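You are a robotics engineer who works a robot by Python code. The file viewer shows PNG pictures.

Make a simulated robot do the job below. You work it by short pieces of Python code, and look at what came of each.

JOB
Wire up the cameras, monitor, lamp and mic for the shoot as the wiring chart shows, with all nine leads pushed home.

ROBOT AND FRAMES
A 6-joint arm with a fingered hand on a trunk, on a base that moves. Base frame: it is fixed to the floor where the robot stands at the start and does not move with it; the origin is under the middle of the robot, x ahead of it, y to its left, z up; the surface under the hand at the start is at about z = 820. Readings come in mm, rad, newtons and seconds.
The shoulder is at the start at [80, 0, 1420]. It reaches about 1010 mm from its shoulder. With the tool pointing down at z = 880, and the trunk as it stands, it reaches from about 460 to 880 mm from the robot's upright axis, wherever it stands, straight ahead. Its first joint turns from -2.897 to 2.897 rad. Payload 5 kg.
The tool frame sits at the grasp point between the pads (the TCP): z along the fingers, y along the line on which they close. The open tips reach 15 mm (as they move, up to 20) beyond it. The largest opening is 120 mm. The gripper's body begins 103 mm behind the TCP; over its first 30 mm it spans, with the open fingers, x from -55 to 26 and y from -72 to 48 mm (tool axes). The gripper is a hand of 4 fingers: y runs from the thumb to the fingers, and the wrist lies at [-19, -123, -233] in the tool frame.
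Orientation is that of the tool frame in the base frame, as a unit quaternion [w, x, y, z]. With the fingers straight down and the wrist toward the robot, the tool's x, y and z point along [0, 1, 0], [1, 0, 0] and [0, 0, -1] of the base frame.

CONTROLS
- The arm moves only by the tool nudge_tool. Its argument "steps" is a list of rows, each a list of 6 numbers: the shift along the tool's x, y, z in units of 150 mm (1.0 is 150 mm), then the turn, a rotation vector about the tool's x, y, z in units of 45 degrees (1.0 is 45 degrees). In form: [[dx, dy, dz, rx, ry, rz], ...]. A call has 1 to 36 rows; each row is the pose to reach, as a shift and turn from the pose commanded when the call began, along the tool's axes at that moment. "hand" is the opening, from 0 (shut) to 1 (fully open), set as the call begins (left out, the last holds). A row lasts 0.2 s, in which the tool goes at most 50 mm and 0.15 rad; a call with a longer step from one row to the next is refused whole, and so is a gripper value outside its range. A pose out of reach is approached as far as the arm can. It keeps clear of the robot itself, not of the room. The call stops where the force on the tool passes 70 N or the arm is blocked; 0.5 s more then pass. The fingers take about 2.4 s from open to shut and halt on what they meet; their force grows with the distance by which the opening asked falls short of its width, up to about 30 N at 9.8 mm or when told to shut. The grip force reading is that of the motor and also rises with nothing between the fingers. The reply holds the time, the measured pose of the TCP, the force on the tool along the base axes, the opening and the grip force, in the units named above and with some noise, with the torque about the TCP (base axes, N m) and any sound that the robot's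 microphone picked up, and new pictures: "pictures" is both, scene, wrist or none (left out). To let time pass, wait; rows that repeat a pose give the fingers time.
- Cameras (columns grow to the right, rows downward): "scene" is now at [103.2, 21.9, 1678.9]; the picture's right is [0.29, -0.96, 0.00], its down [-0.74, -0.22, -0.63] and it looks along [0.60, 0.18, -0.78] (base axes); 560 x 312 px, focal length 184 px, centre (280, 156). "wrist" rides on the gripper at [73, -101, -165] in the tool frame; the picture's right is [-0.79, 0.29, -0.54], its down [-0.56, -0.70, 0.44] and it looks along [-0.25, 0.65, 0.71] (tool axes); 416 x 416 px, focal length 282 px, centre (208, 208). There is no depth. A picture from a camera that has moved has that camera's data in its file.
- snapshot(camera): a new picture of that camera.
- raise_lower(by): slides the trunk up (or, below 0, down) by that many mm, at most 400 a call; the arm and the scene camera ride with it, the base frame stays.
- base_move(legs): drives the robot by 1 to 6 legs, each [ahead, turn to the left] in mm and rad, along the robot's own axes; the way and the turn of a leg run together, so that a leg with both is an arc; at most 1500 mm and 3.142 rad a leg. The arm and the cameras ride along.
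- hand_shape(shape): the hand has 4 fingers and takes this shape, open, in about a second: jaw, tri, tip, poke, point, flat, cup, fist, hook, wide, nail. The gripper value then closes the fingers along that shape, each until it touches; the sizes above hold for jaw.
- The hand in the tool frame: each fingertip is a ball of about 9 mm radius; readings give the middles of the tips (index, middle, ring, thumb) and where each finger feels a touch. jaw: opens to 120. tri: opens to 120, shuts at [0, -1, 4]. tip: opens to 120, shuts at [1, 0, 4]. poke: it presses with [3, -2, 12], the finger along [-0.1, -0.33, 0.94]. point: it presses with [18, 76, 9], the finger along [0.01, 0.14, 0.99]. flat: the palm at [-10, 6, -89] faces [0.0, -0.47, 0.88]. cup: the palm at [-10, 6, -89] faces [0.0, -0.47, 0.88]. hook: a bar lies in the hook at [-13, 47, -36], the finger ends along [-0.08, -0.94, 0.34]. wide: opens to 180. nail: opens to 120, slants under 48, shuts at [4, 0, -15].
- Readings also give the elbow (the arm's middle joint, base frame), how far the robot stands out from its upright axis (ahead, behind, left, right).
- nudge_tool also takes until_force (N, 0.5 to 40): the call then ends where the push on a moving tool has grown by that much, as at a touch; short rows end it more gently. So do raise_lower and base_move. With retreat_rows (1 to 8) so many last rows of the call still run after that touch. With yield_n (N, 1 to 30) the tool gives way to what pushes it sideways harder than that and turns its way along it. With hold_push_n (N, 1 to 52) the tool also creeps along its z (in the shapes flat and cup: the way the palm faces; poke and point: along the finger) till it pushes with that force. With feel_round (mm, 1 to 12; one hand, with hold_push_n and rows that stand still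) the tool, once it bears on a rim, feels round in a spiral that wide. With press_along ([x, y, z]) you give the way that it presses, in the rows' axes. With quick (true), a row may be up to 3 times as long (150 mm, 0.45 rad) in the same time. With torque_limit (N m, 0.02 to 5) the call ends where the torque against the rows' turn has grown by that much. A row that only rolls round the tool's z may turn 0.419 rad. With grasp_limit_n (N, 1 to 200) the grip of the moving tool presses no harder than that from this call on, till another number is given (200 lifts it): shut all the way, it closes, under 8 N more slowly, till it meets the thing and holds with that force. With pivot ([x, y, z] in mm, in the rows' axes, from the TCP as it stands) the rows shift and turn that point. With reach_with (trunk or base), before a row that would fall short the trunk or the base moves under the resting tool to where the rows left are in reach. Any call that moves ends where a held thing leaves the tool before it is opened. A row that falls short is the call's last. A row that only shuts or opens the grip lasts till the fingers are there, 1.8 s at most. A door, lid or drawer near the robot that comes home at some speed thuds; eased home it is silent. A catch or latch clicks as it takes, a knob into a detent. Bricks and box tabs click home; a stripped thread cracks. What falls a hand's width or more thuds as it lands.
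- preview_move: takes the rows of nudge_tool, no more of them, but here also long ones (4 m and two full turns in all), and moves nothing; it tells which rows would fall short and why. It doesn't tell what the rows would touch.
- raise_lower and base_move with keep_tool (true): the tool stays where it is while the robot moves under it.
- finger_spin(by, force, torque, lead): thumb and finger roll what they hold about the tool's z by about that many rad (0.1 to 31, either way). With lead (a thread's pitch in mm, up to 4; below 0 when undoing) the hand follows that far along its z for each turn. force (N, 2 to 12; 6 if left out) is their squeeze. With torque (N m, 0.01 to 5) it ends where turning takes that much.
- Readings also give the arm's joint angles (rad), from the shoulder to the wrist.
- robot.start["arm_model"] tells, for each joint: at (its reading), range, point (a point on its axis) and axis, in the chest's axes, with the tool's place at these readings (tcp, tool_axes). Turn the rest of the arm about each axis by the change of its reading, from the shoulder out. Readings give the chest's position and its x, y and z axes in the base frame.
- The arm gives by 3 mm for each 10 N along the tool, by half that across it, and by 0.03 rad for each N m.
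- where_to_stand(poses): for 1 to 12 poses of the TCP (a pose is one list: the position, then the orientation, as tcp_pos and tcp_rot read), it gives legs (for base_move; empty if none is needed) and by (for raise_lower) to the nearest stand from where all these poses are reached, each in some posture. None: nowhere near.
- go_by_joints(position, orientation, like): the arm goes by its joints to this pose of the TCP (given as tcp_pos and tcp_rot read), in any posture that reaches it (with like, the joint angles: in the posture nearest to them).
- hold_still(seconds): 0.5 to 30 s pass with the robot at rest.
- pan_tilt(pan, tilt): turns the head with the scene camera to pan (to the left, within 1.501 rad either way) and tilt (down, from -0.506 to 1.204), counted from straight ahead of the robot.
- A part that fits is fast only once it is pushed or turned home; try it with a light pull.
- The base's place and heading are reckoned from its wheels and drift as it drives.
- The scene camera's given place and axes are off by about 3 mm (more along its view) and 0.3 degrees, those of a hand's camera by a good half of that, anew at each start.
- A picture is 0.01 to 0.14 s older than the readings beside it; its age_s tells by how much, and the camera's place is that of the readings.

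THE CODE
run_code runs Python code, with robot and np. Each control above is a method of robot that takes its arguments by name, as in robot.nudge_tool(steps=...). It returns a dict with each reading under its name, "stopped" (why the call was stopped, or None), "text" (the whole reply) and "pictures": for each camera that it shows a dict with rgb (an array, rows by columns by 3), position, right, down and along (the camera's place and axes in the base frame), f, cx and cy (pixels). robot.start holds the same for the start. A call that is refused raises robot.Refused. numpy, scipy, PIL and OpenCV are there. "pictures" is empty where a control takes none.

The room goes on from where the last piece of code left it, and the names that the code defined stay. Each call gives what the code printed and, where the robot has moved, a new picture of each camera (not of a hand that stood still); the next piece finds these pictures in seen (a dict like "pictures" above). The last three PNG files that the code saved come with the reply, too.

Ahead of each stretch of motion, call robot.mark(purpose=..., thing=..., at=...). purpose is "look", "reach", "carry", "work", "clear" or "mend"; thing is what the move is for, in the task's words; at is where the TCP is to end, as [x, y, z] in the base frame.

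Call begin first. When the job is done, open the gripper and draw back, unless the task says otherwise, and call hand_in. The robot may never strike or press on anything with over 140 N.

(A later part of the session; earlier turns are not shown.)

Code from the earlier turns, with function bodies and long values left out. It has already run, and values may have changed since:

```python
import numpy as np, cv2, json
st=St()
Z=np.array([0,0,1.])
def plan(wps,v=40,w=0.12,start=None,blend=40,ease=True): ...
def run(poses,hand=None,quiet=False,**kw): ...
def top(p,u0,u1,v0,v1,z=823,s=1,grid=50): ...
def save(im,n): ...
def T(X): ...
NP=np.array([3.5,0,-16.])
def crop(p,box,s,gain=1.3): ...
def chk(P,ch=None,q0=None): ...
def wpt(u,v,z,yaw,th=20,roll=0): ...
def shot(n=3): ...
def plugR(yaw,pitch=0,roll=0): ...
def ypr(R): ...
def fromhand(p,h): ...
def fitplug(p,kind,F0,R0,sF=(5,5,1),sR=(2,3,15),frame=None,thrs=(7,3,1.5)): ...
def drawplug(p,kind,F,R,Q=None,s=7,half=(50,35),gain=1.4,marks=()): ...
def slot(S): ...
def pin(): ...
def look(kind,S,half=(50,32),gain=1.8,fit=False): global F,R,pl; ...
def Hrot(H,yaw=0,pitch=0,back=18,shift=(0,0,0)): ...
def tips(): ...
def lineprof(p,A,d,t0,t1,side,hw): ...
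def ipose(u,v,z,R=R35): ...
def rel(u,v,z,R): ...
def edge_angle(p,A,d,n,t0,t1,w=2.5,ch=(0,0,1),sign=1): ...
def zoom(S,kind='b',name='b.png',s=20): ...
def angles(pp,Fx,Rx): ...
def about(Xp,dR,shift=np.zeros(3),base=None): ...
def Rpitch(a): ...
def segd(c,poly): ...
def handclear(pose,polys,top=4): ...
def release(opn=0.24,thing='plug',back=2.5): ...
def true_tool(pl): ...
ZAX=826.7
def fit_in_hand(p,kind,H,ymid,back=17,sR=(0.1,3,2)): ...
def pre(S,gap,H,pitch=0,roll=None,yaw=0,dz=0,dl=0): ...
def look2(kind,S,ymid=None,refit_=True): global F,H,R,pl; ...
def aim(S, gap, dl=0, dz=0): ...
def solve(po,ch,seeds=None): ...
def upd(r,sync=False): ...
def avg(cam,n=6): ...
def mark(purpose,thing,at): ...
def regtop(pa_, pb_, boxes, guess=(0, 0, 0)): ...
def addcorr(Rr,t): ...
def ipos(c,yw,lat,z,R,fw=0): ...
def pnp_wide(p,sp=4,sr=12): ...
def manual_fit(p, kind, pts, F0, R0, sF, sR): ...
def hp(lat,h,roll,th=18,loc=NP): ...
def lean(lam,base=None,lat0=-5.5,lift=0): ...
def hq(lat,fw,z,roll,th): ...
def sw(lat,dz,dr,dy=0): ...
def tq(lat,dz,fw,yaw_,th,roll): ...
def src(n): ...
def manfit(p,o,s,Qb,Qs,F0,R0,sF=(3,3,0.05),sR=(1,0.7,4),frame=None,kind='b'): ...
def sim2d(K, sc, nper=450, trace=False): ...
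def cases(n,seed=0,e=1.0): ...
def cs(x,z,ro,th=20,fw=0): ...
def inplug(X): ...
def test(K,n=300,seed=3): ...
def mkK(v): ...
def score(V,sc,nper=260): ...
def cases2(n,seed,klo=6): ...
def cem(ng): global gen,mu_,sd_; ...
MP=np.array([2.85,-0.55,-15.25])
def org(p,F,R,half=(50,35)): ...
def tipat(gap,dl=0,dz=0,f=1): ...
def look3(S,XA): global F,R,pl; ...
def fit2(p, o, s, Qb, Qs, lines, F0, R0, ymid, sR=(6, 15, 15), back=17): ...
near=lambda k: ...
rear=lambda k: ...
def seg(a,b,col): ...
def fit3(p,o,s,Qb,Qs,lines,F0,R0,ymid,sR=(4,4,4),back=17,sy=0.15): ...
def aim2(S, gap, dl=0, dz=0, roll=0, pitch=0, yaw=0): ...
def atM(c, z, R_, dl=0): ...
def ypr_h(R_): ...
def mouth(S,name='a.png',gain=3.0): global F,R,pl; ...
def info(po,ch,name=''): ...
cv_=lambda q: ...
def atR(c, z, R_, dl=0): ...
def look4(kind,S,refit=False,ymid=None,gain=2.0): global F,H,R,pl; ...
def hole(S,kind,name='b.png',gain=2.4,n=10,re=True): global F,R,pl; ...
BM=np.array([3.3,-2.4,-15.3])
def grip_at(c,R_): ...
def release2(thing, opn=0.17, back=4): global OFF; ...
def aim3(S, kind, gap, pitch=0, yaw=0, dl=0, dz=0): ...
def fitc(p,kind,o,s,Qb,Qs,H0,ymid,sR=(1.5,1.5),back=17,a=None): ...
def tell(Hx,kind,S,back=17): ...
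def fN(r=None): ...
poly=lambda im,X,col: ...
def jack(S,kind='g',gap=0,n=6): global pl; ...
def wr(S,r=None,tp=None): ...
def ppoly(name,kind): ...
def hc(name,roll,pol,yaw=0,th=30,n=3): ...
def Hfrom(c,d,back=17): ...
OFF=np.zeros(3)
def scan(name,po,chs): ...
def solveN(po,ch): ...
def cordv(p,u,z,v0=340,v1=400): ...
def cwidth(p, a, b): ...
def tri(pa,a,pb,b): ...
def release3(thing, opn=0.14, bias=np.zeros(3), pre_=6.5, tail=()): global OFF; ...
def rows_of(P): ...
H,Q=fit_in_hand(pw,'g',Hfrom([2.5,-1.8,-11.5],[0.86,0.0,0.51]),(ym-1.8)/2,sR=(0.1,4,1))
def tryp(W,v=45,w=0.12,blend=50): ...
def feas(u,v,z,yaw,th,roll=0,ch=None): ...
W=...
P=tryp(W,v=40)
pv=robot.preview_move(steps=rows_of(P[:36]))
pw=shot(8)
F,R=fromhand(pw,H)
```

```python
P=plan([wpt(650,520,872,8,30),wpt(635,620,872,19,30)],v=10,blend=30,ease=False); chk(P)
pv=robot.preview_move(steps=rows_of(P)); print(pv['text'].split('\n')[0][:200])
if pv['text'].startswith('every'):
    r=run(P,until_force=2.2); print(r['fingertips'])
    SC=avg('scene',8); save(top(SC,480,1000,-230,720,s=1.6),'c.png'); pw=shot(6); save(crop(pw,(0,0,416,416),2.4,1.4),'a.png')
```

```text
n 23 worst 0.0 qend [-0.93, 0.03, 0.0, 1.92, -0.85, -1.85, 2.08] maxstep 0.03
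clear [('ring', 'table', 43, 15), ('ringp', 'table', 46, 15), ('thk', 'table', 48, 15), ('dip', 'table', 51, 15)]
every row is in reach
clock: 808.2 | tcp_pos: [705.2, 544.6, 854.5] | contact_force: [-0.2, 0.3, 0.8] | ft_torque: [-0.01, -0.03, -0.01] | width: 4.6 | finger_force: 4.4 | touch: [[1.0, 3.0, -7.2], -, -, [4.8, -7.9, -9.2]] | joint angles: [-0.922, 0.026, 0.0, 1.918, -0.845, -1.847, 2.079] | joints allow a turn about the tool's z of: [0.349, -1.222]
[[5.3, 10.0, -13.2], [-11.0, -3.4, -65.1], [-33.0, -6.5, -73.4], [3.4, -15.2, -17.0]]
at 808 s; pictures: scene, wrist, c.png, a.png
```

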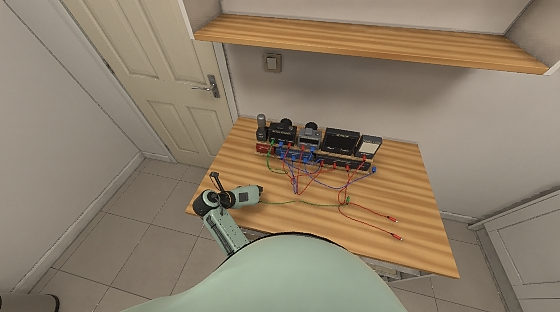

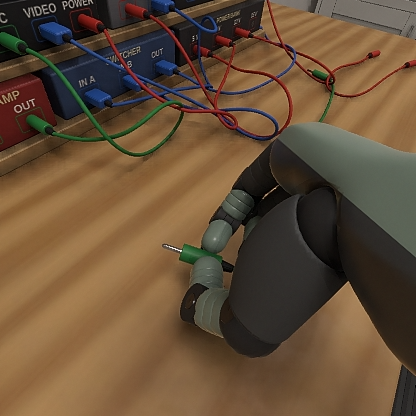

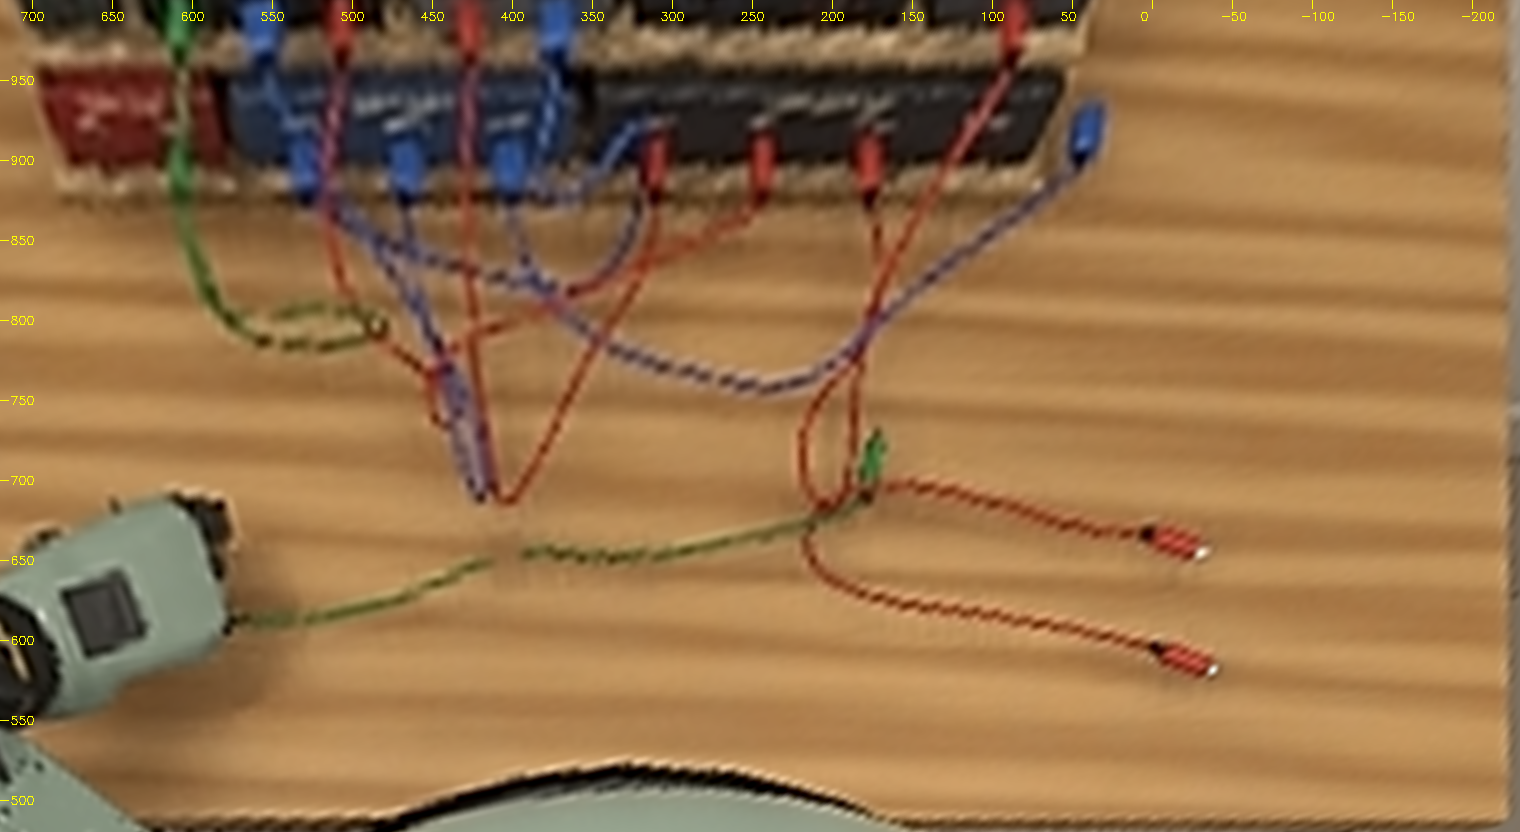

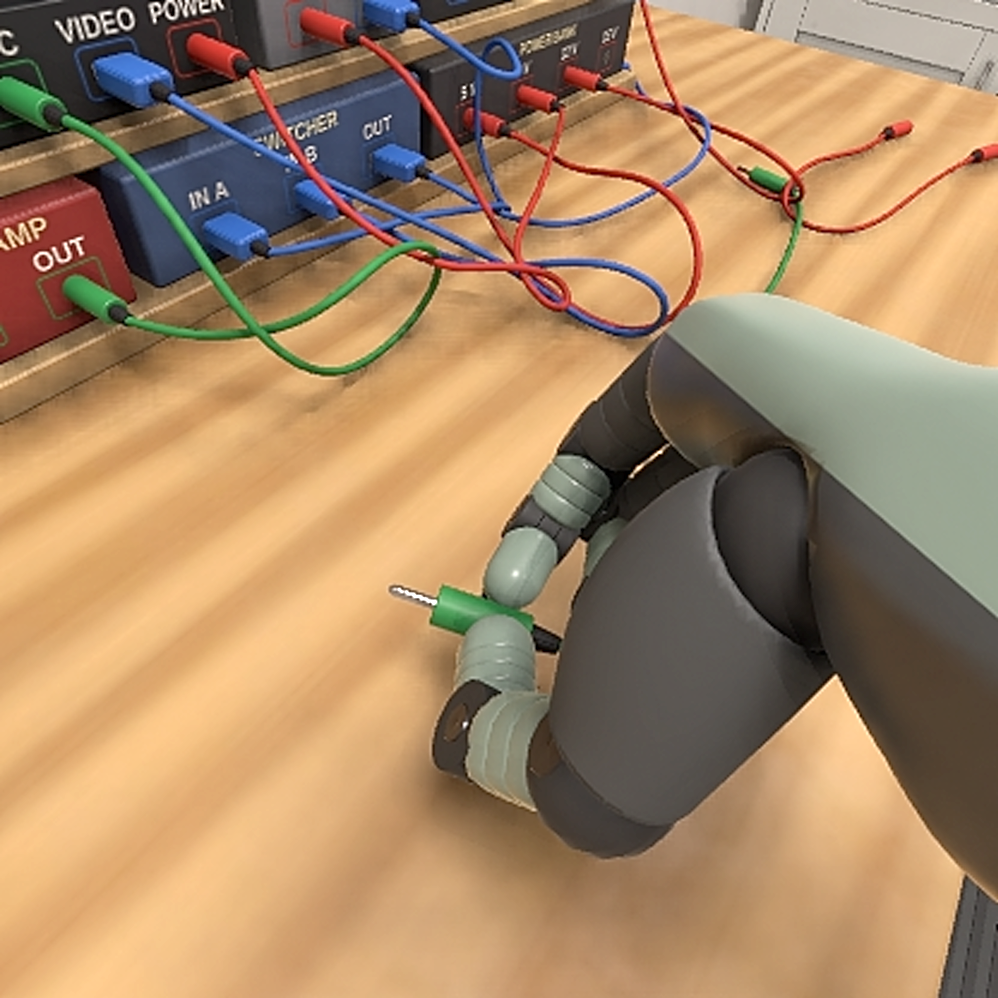

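```python
pw=shot(16); save(crop(pw,(290,50,400,125),12,1.3),'a.png'); SC=avg('scene',16); save(top(SC,600,780,100,280,s=5,grid=20),'c.png')
```

```text
at 808 s; pictures: a.png, c.png
```

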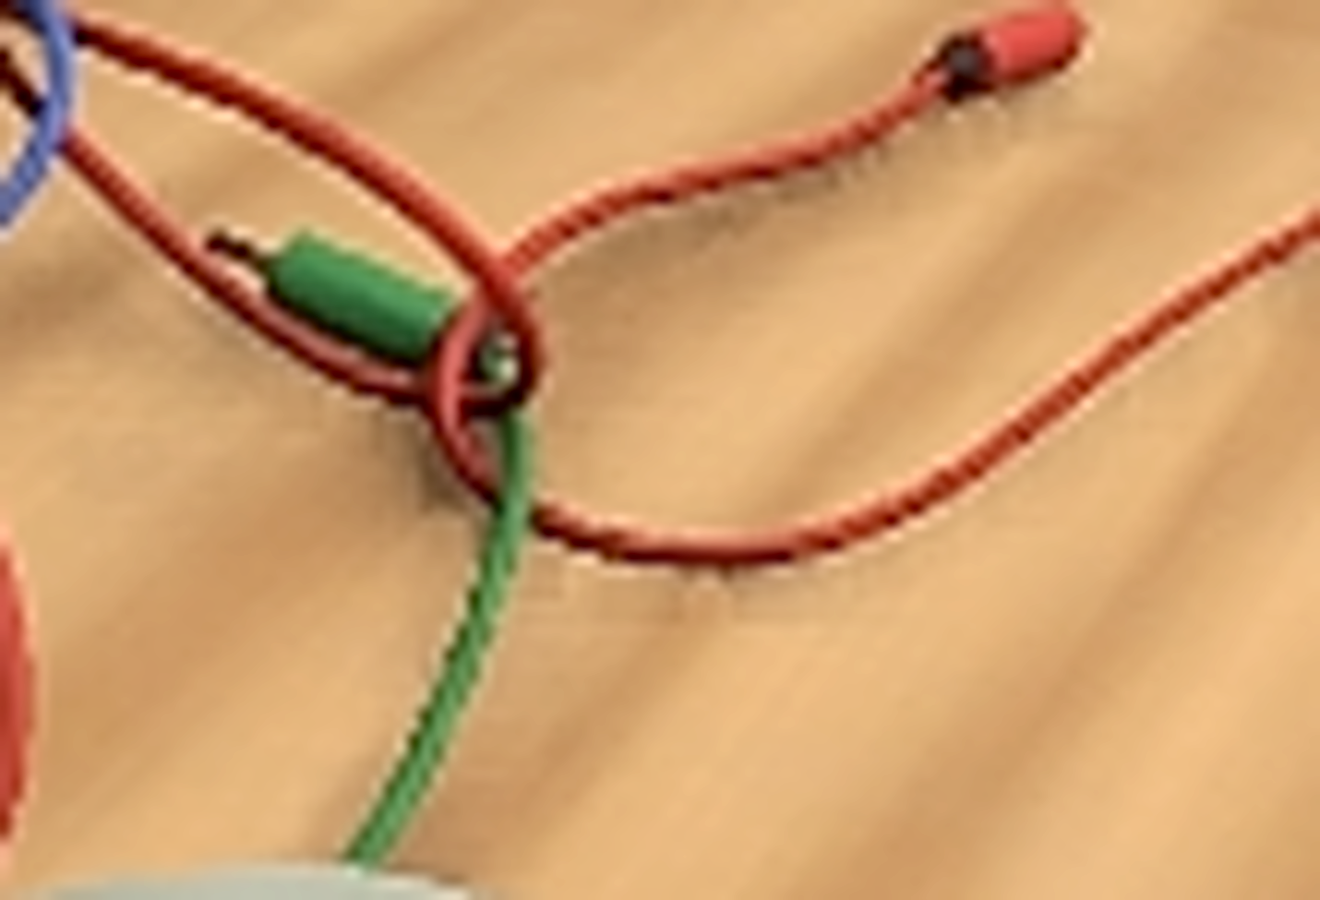

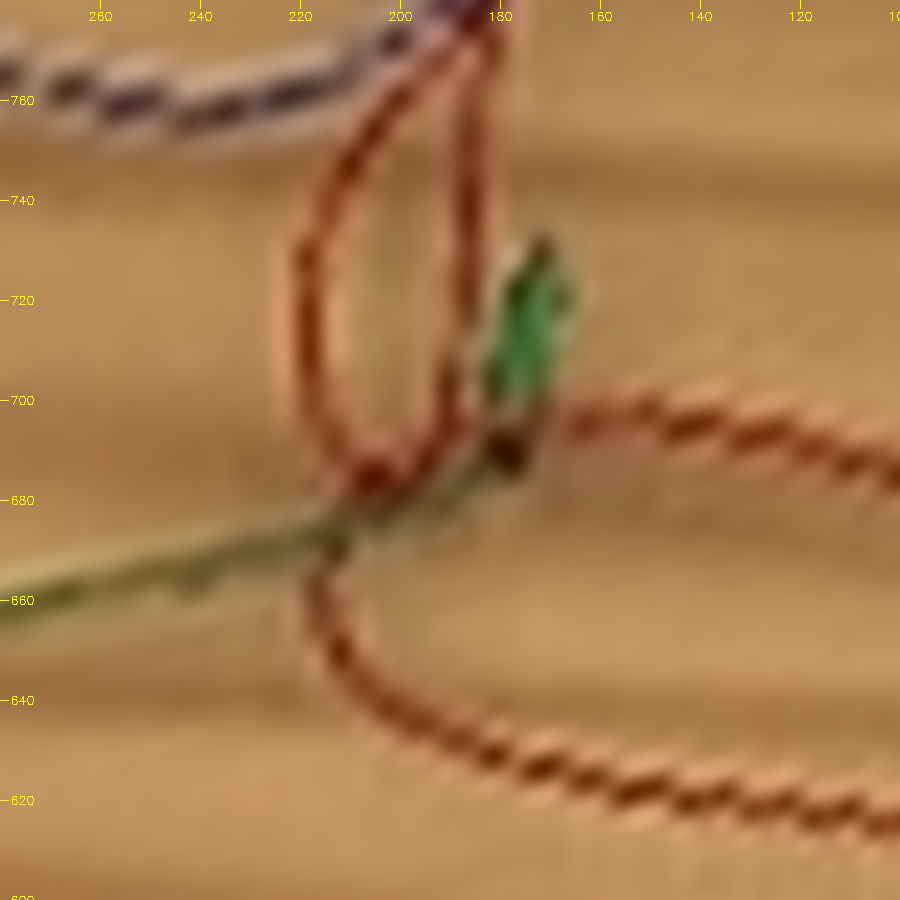

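```python
P=plan([wpt(610,700,856,27,30),wpt(600,770,852,33,30)],v=10,blend=30,ease=False); chk(P)
pv=robot.preview_move(steps=rows_of(P)); print(pv['text'].split('\n')[0][:200])
if pv['text'].startswith('every'):
    r=run(P,until_force=2.2); print(r['fingertips'])
    SC=avg('scene',8); save(top(SC,480,1000,-130,890,s=1.5),'c.png'); pw=shot(6); F,R=fromhand(pw,H); save(drawplug(pw,'g',F,R,None,half=(55,40),gain=1.7,s=9),'b.png')
```

```text
n 16 worst 0.0 qend [-1.16, 0.19, 0.0, 1.66, -0.83, -1.78, 2.14] maxstep 0.03
clear [('ring', 'table', 23, 15), ('ringp', 'table', 26, 15), ('thk', 'table', 28, 15), ('dip', 'table', 31, 15)]
every row is in reach
clock: 815.0 | tcp_pos: [688.1, 699.9, 835.0] | contact_force: [0.7, 0.8, -0.2] | ft_torque: [-0.02, 0.04, 0.0] | width: 4.6 | finger_force: 4.3 | touch: [[0.2, 3.2, -7.8], -, -, [3.1, -7.5, -11.8]] | joint angles: [-1.15, 0.192, 0.0, 1.653, -0.824, -1.773, 2.143] | joints allow a turn about the tool's z of: [0.524, -1.745]
[[5.3, 10.0, -13.2], [-11.0, -3.4, -65.1], [-33.0, -6.5, -73.4], [3.9, -15.1, -17.2]]
at 815 s; pictures: scene, wrist, c.png, b.png
```

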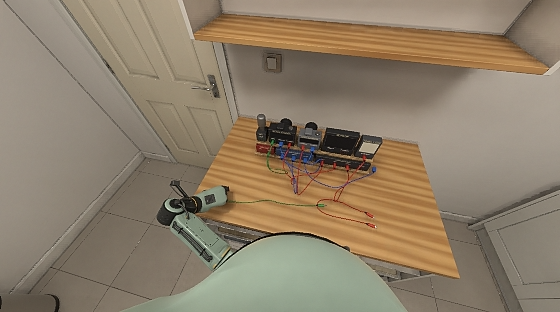

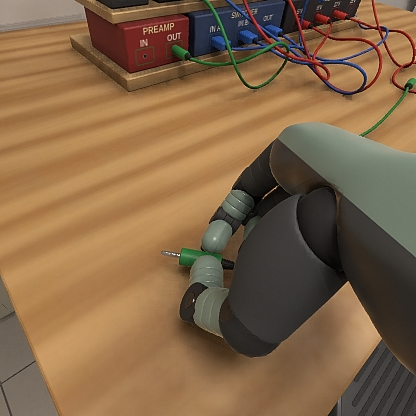

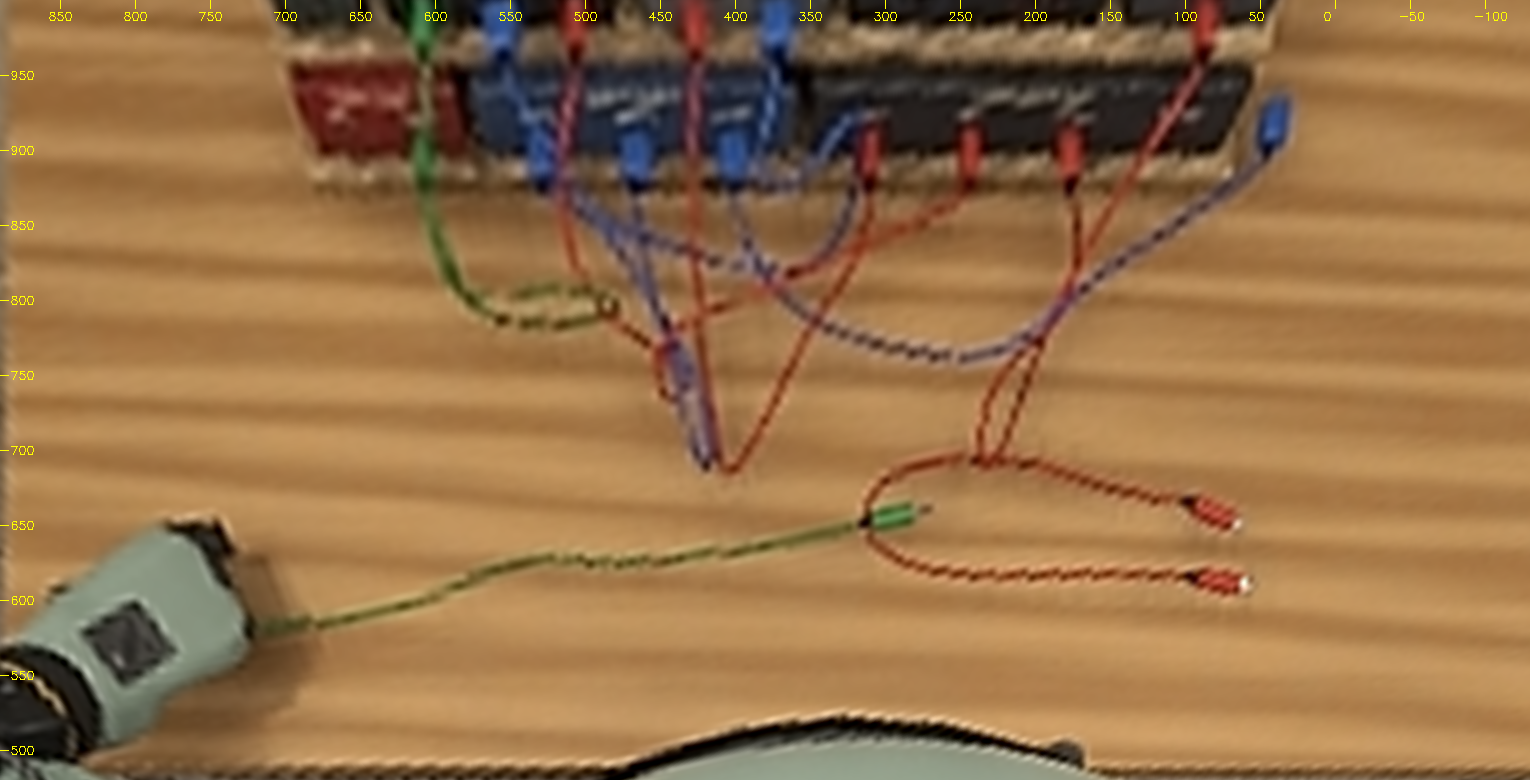

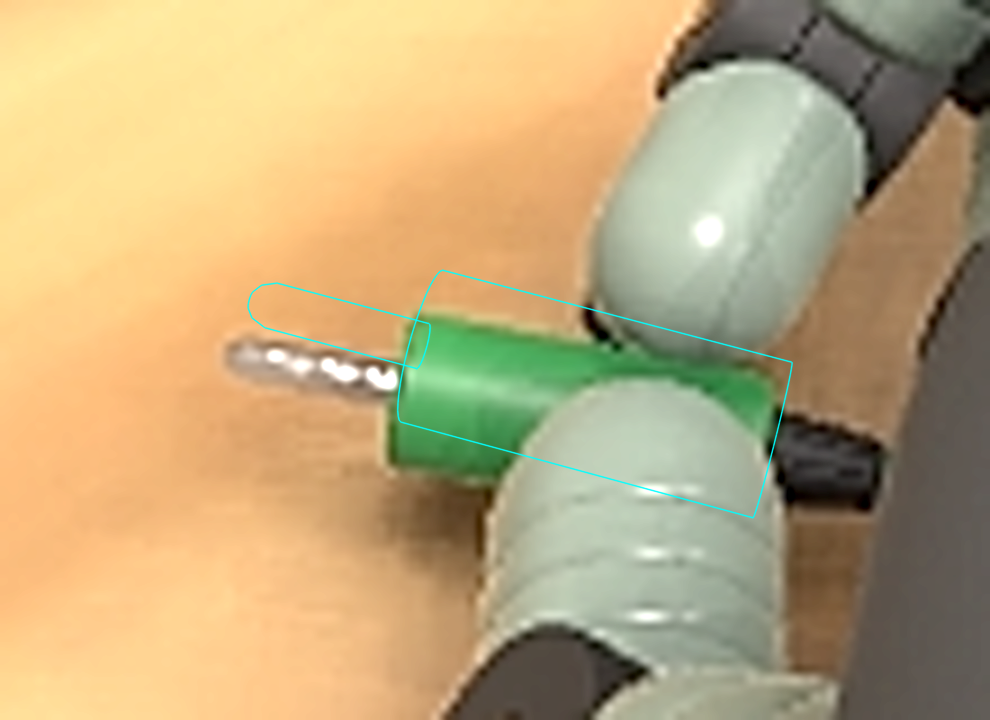

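```python
SC=avg('scene',6); pw=shot(4)
save(crop(SC,(0,0,560,312),3,1.2),'a.png')
save(top(SC,480,960,-100,900,s=1.4),'b.png')
save(crop(pw,(0,0,416,416),2,1.3),'c.png')
print(T(st.p), T(st.p+st.R@NP), st.q.round(2), T(st.chest[0]))
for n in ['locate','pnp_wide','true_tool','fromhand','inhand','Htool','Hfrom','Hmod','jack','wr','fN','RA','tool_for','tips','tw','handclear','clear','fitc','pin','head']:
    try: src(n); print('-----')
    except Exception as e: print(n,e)
```

```text
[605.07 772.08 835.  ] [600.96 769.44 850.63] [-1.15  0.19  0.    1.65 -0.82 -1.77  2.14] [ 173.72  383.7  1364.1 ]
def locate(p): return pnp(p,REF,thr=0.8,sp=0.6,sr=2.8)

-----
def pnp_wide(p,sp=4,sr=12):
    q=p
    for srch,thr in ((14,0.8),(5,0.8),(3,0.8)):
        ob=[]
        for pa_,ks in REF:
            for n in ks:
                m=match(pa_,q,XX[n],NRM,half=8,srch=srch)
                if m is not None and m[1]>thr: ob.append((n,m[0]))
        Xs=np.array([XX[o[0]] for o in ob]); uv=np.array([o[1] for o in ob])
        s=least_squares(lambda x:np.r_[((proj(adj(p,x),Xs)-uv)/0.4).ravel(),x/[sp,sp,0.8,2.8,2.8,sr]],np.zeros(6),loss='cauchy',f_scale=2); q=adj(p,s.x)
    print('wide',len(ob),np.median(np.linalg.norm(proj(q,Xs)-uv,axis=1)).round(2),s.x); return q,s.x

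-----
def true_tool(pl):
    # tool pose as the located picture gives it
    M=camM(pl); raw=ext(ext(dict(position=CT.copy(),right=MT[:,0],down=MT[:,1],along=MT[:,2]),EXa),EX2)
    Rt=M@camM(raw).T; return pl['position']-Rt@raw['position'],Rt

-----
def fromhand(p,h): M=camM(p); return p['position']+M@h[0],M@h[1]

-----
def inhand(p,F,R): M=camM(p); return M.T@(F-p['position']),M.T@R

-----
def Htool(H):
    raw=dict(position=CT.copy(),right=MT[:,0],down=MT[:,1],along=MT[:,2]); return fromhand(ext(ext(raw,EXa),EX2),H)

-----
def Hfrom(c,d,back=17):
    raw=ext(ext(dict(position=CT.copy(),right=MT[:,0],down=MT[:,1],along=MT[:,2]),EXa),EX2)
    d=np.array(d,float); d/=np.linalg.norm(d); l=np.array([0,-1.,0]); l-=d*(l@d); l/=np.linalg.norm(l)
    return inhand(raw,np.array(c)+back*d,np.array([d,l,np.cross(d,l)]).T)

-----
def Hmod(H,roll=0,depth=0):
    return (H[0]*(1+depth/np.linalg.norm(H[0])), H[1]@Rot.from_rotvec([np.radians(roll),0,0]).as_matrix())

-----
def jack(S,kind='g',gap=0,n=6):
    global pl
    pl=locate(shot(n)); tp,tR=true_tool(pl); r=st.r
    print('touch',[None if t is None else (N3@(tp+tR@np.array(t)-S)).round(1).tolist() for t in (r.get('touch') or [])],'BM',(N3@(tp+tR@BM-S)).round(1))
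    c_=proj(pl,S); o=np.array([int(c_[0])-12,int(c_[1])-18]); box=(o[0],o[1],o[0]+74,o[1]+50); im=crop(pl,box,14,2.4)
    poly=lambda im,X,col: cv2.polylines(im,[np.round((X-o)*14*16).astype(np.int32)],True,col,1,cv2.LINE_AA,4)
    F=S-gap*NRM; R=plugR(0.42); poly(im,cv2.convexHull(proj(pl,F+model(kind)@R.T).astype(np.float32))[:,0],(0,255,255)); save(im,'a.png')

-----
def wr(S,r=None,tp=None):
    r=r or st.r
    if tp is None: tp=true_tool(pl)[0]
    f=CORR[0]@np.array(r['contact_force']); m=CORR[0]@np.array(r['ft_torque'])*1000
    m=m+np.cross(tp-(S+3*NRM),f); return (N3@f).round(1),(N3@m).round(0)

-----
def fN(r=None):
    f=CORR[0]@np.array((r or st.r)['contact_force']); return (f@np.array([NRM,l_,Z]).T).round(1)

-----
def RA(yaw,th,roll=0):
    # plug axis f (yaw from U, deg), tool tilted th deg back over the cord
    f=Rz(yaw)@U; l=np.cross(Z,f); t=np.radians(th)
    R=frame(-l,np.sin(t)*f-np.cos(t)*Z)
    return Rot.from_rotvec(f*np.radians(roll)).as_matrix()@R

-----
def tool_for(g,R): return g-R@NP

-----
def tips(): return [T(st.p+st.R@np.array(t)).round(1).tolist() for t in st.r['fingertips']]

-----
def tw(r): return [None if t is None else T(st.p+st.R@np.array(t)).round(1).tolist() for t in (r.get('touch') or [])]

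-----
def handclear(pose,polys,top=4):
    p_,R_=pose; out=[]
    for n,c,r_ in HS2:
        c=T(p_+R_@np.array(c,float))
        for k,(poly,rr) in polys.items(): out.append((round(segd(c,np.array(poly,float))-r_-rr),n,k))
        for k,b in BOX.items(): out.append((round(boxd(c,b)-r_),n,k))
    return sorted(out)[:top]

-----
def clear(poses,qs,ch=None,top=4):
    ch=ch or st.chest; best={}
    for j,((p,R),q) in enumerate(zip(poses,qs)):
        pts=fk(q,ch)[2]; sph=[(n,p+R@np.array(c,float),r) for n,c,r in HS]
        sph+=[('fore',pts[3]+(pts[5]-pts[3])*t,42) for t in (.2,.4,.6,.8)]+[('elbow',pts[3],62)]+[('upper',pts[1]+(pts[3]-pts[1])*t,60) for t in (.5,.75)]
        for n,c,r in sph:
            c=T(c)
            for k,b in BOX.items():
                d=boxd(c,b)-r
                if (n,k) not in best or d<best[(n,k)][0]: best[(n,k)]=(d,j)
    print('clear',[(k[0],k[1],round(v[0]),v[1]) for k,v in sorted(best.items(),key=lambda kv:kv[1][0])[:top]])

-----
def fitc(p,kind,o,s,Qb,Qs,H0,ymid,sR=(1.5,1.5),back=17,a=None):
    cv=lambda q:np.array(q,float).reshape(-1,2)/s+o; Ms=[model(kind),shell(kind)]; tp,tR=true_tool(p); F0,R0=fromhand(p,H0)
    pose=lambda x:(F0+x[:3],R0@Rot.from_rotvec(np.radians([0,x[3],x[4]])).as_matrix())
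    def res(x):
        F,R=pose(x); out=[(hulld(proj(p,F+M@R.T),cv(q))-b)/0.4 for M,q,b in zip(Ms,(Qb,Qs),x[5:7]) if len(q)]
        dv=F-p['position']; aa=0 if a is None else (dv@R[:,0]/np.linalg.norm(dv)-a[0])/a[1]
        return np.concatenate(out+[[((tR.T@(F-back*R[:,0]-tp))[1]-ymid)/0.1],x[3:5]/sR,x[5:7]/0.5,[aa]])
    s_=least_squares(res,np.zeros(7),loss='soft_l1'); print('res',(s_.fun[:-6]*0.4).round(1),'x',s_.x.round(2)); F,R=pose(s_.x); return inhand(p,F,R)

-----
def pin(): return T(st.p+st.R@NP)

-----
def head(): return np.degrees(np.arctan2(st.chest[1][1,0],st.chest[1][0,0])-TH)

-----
at 815 s; pictures: a.png, b.png, c.png
```

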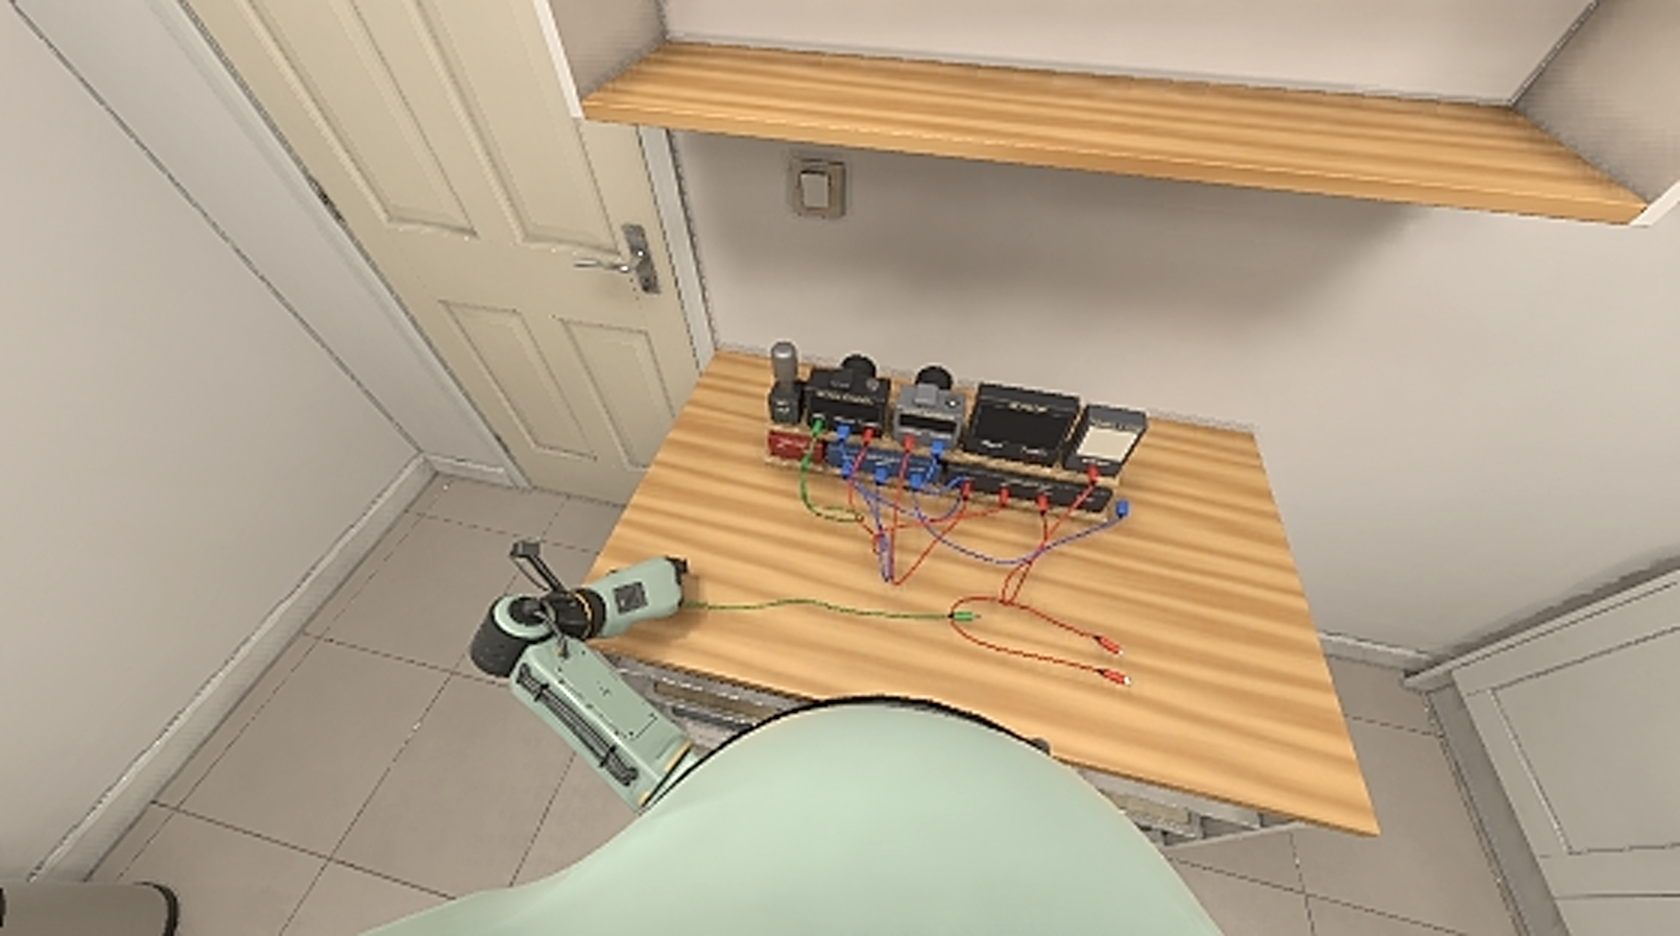

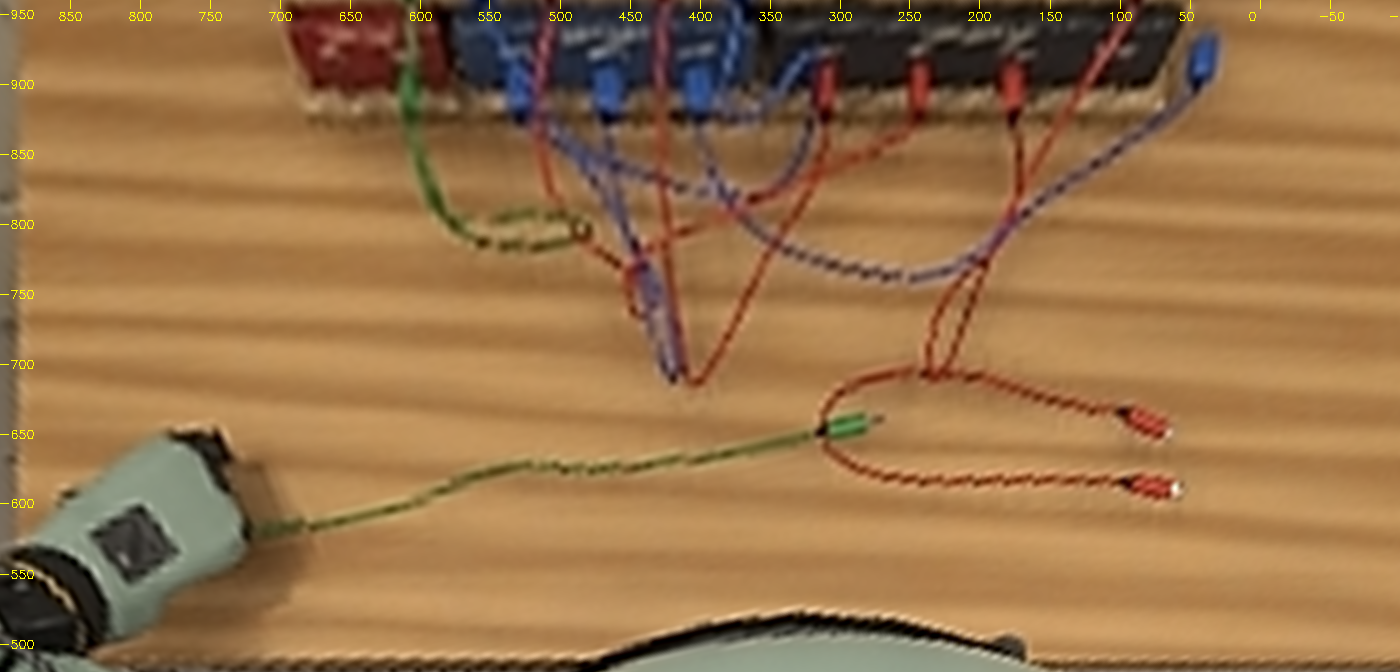

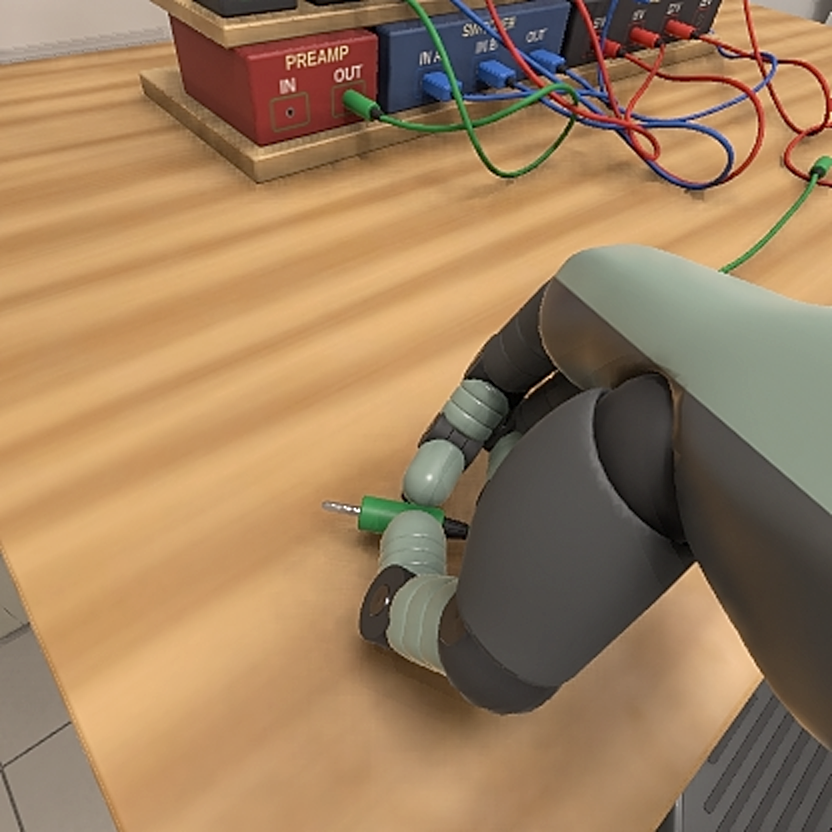

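```python
kind='g'; pw=shot(6)
H,Q=fit_in_hand(pw,kind,Hfrom([1.5,-1.8,-6],[0.86,0,0.51]),-1.7,sR=(0.1,10,10))
H,Q=fit_in_hand(pw,kind,H,-1.7,sR=(0.1,10,10))
F,R=fromhand(pw,H); print(T(F),ypr(R),T(F-17*R[:,0])); print(st.r['text'][:900])
save(drawplug(pw,kind,F,R,Q,half=(55,35),gain=1.3,s=9),'a.png')
print(NP,MP,BM,OFF)
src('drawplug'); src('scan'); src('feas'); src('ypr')
```

```text
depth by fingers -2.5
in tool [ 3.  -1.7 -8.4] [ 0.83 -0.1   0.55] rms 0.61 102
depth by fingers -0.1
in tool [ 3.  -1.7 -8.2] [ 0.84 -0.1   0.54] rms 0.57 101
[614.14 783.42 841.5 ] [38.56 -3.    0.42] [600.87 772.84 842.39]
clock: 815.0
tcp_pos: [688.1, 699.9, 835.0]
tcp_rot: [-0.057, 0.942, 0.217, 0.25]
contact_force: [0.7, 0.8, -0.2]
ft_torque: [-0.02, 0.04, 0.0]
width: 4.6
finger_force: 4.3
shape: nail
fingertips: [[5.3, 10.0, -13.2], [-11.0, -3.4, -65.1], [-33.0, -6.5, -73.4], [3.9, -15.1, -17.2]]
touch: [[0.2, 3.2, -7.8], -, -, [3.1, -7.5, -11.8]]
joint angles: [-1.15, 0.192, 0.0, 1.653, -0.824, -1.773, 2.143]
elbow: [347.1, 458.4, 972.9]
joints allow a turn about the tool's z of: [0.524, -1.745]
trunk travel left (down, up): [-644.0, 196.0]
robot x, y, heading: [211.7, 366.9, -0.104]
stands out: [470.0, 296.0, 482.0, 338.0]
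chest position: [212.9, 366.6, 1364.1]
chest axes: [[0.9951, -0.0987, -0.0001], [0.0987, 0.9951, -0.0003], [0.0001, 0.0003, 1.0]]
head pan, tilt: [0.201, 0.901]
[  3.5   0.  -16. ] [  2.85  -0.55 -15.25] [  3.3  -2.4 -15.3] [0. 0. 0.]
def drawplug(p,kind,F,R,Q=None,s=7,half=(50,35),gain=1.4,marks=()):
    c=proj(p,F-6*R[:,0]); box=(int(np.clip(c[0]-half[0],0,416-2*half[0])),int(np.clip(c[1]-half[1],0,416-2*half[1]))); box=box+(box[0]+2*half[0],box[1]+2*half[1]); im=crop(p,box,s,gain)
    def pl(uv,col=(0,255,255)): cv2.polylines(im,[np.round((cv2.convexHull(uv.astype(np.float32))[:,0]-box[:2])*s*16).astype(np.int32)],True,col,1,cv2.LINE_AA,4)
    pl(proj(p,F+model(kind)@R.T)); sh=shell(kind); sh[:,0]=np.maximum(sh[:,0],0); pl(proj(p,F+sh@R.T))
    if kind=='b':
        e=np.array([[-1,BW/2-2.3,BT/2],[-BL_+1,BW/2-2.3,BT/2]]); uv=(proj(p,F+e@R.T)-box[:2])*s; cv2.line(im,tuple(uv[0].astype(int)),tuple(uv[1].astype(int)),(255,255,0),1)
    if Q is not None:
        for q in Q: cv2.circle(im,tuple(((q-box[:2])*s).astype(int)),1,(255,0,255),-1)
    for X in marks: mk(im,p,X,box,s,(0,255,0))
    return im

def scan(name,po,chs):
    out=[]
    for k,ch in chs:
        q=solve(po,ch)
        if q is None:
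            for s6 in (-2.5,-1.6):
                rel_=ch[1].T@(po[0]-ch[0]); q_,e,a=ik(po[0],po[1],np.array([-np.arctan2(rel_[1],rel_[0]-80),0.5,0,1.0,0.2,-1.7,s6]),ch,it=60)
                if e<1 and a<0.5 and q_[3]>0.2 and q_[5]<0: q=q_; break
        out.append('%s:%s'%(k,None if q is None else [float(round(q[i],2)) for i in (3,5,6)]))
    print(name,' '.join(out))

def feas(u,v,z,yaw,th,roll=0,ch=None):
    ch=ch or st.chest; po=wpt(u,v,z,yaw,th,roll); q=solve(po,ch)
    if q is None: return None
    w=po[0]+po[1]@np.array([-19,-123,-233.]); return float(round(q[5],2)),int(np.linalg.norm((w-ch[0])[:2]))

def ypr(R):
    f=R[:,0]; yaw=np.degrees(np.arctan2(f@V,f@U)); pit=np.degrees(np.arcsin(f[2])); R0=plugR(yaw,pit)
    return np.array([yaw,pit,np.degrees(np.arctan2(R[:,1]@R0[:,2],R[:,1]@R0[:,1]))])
at 815 s; pictures: a.png
```

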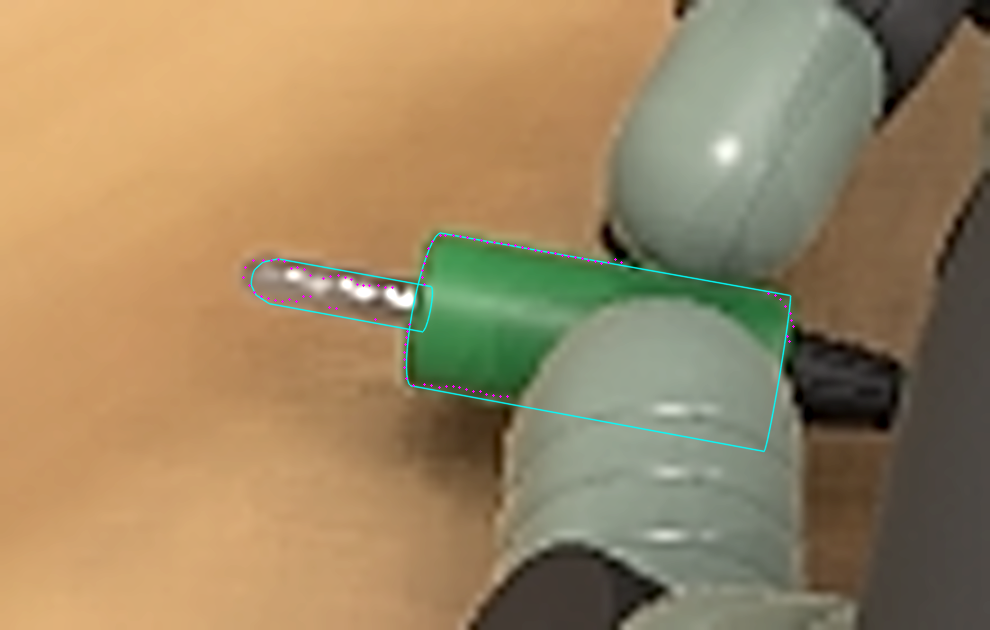

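```python
W=[wpt(670,760,856,22,28),wpt(715,745,842,12,27)]
P=tryp(W,v=35)
mark('mend','green plug for PREAMP IN',W[-1][0])
r=run(P,quiet=True)
pw=shot(4); H,Q=fit_in_hand(pw,kind,H,-1.7,sR=(0.1,10,10))
F,R=fromhand(pw,H); print(T(F),ypr(R),T(F-17*R[:,0]),pin(),r['finger_force'],r['width'])
save(drawplug(pw,kind,F,R,Q,half=(55,35),gain=1.3,s=9),'a.png')
```

```text
n 5 worst 0.0 qend [-0.94, 0.46, 0.0, 1.25, -0.79, -1.82, 2.32] maxstep 0.13
q5min -1.82 q3 1.25 1.63 q6 2.32
clear [('ring', 'table', 15, 4), ('thk', 'table', 19, 4), ('ringp', 'table', 19, 4), ('dip', 'table', 21, 4)]
every row is in reach
depth by fingers -1.4
in tool [ 3.2 -1.7 -8.3] [ 0.87 -0.12  0.47] rms 0.38 131
[732.66 753.15 833.94] [18.48 -1.71  0.66] [716.55 747.76 834.45] [716.18 744.68 841.37] 4.0 3.8
at 817 s; pictures: scene, wrist, a.png
```

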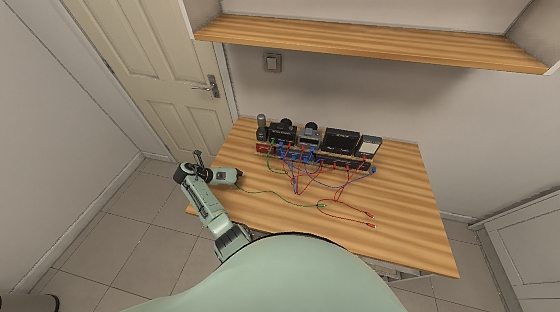

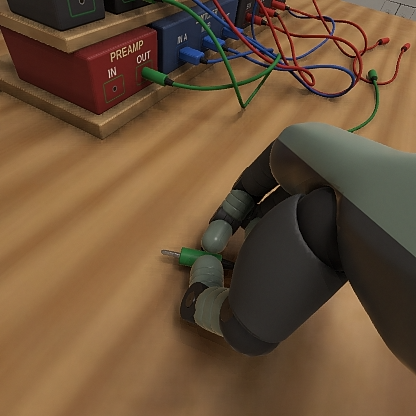

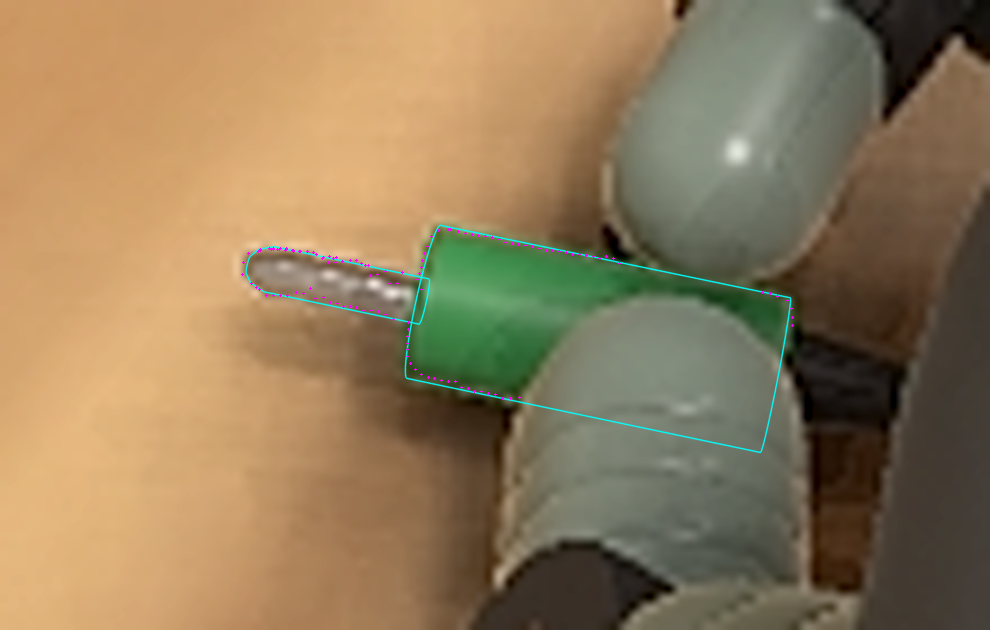

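```python
mark('mend','green plug for PREAMP IN',st.cp-9*Z)
r=run([(st.cp-d*Z,st.cR) for d in (3,6,8,9)],until_force=2,quiet=True); print(pin(),r['contact_force'])
r=run([(st.cp,st.cR)]*2,hand=0.16,quiet=True)
pw=shot(6); Fg=F.copy(); Fg[2]=ZAX
F,R,Q,e=fitplug(pw,kind,Fg,plugR(18),sF=(3,3,0.05),sR=(0.1,0.5,5),frame=np.eye(3)); print(T(F),ypr(R),T(F-17*R[:,0]),e,pin(),tips())
save(drawplug(pw,kind,F,R,Q,half=(55,35),gain=1.3,s=9),'a.png')
```

```text
STOPPED stopped in row 4: the force on the tool changed by as much as was asked; the commanded pose now lies on the row's line, as far along as the tool got
[717.39 744.42 833.86] [0.2, -0.2, 1.3]
[731.66 757.76 826.7 ] [23.49 -0.02  0.  ] [716.07 750.99 826.7 ] 0.8854225662450201 [717.58 744.54 833.66] [[722.8, 725.3, 833.1], [686.7, 742.5, 862.6], [661.8, 741.1, 862.3], [712.7, 763.9, 834.2]]
at 820 s; pictures: scene, wrist, a.png
```

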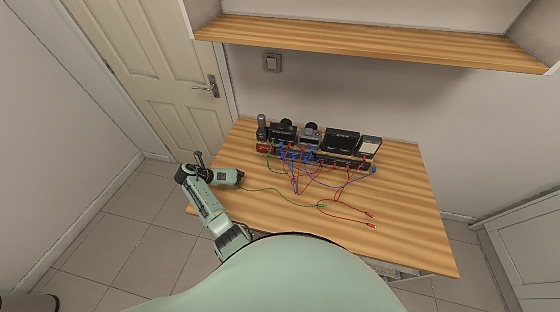

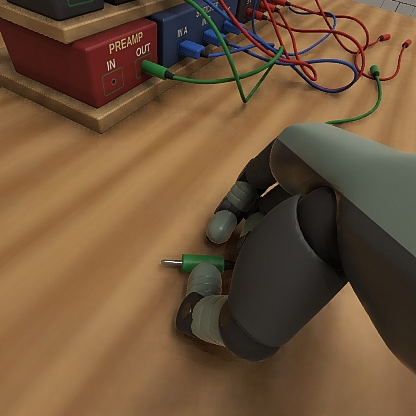

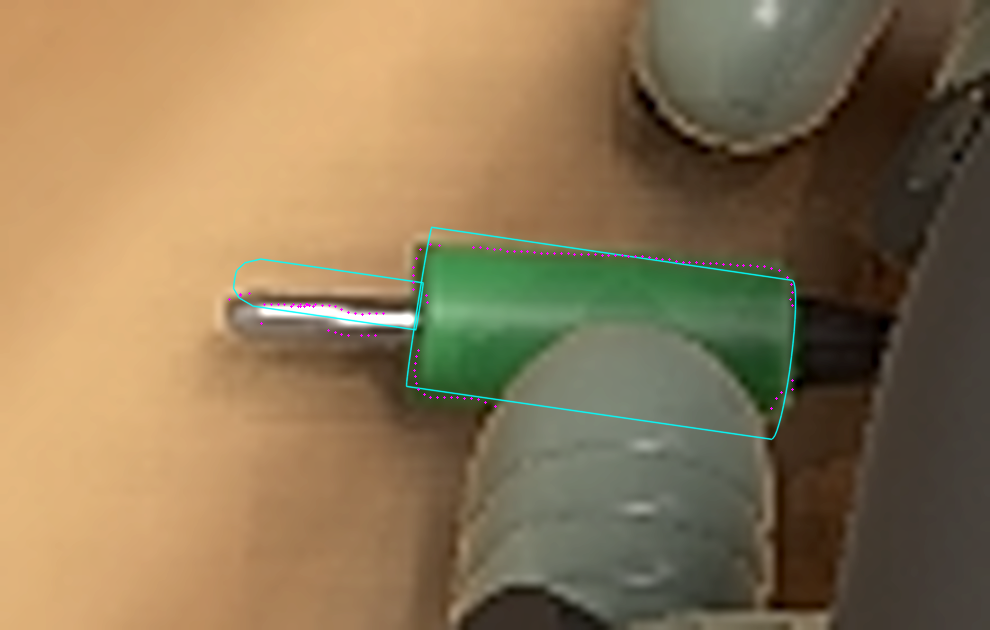

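```python
F,R,Q,e=fitplug(pw,kind,F+[0,2,0],plugR(30),sF=(3,3,0.05),sR=(0.1,0.5,5),frame=np.eye(3)); print(T(F),ypr(R),T(F-17*R[:,0]),e,pin(),tips())
save(drawplug(pw,kind,F,R,Q,half=(55,35),gain=1.3,s=9),'a.png')
```

```text
[730.98 759.27 826.69] [29.22 -0.14 -0.  ] [716.14 750.97 826.73] 0.7354419643056489 [717.58 744.54 833.66] [[722.8, 725.3, 833.1], [686.7, 742.5, 862.6], [661.8, 741.1, 862.3], [712.7, 763.9, 834.2]]
at 820 s; pictures: a.png
```

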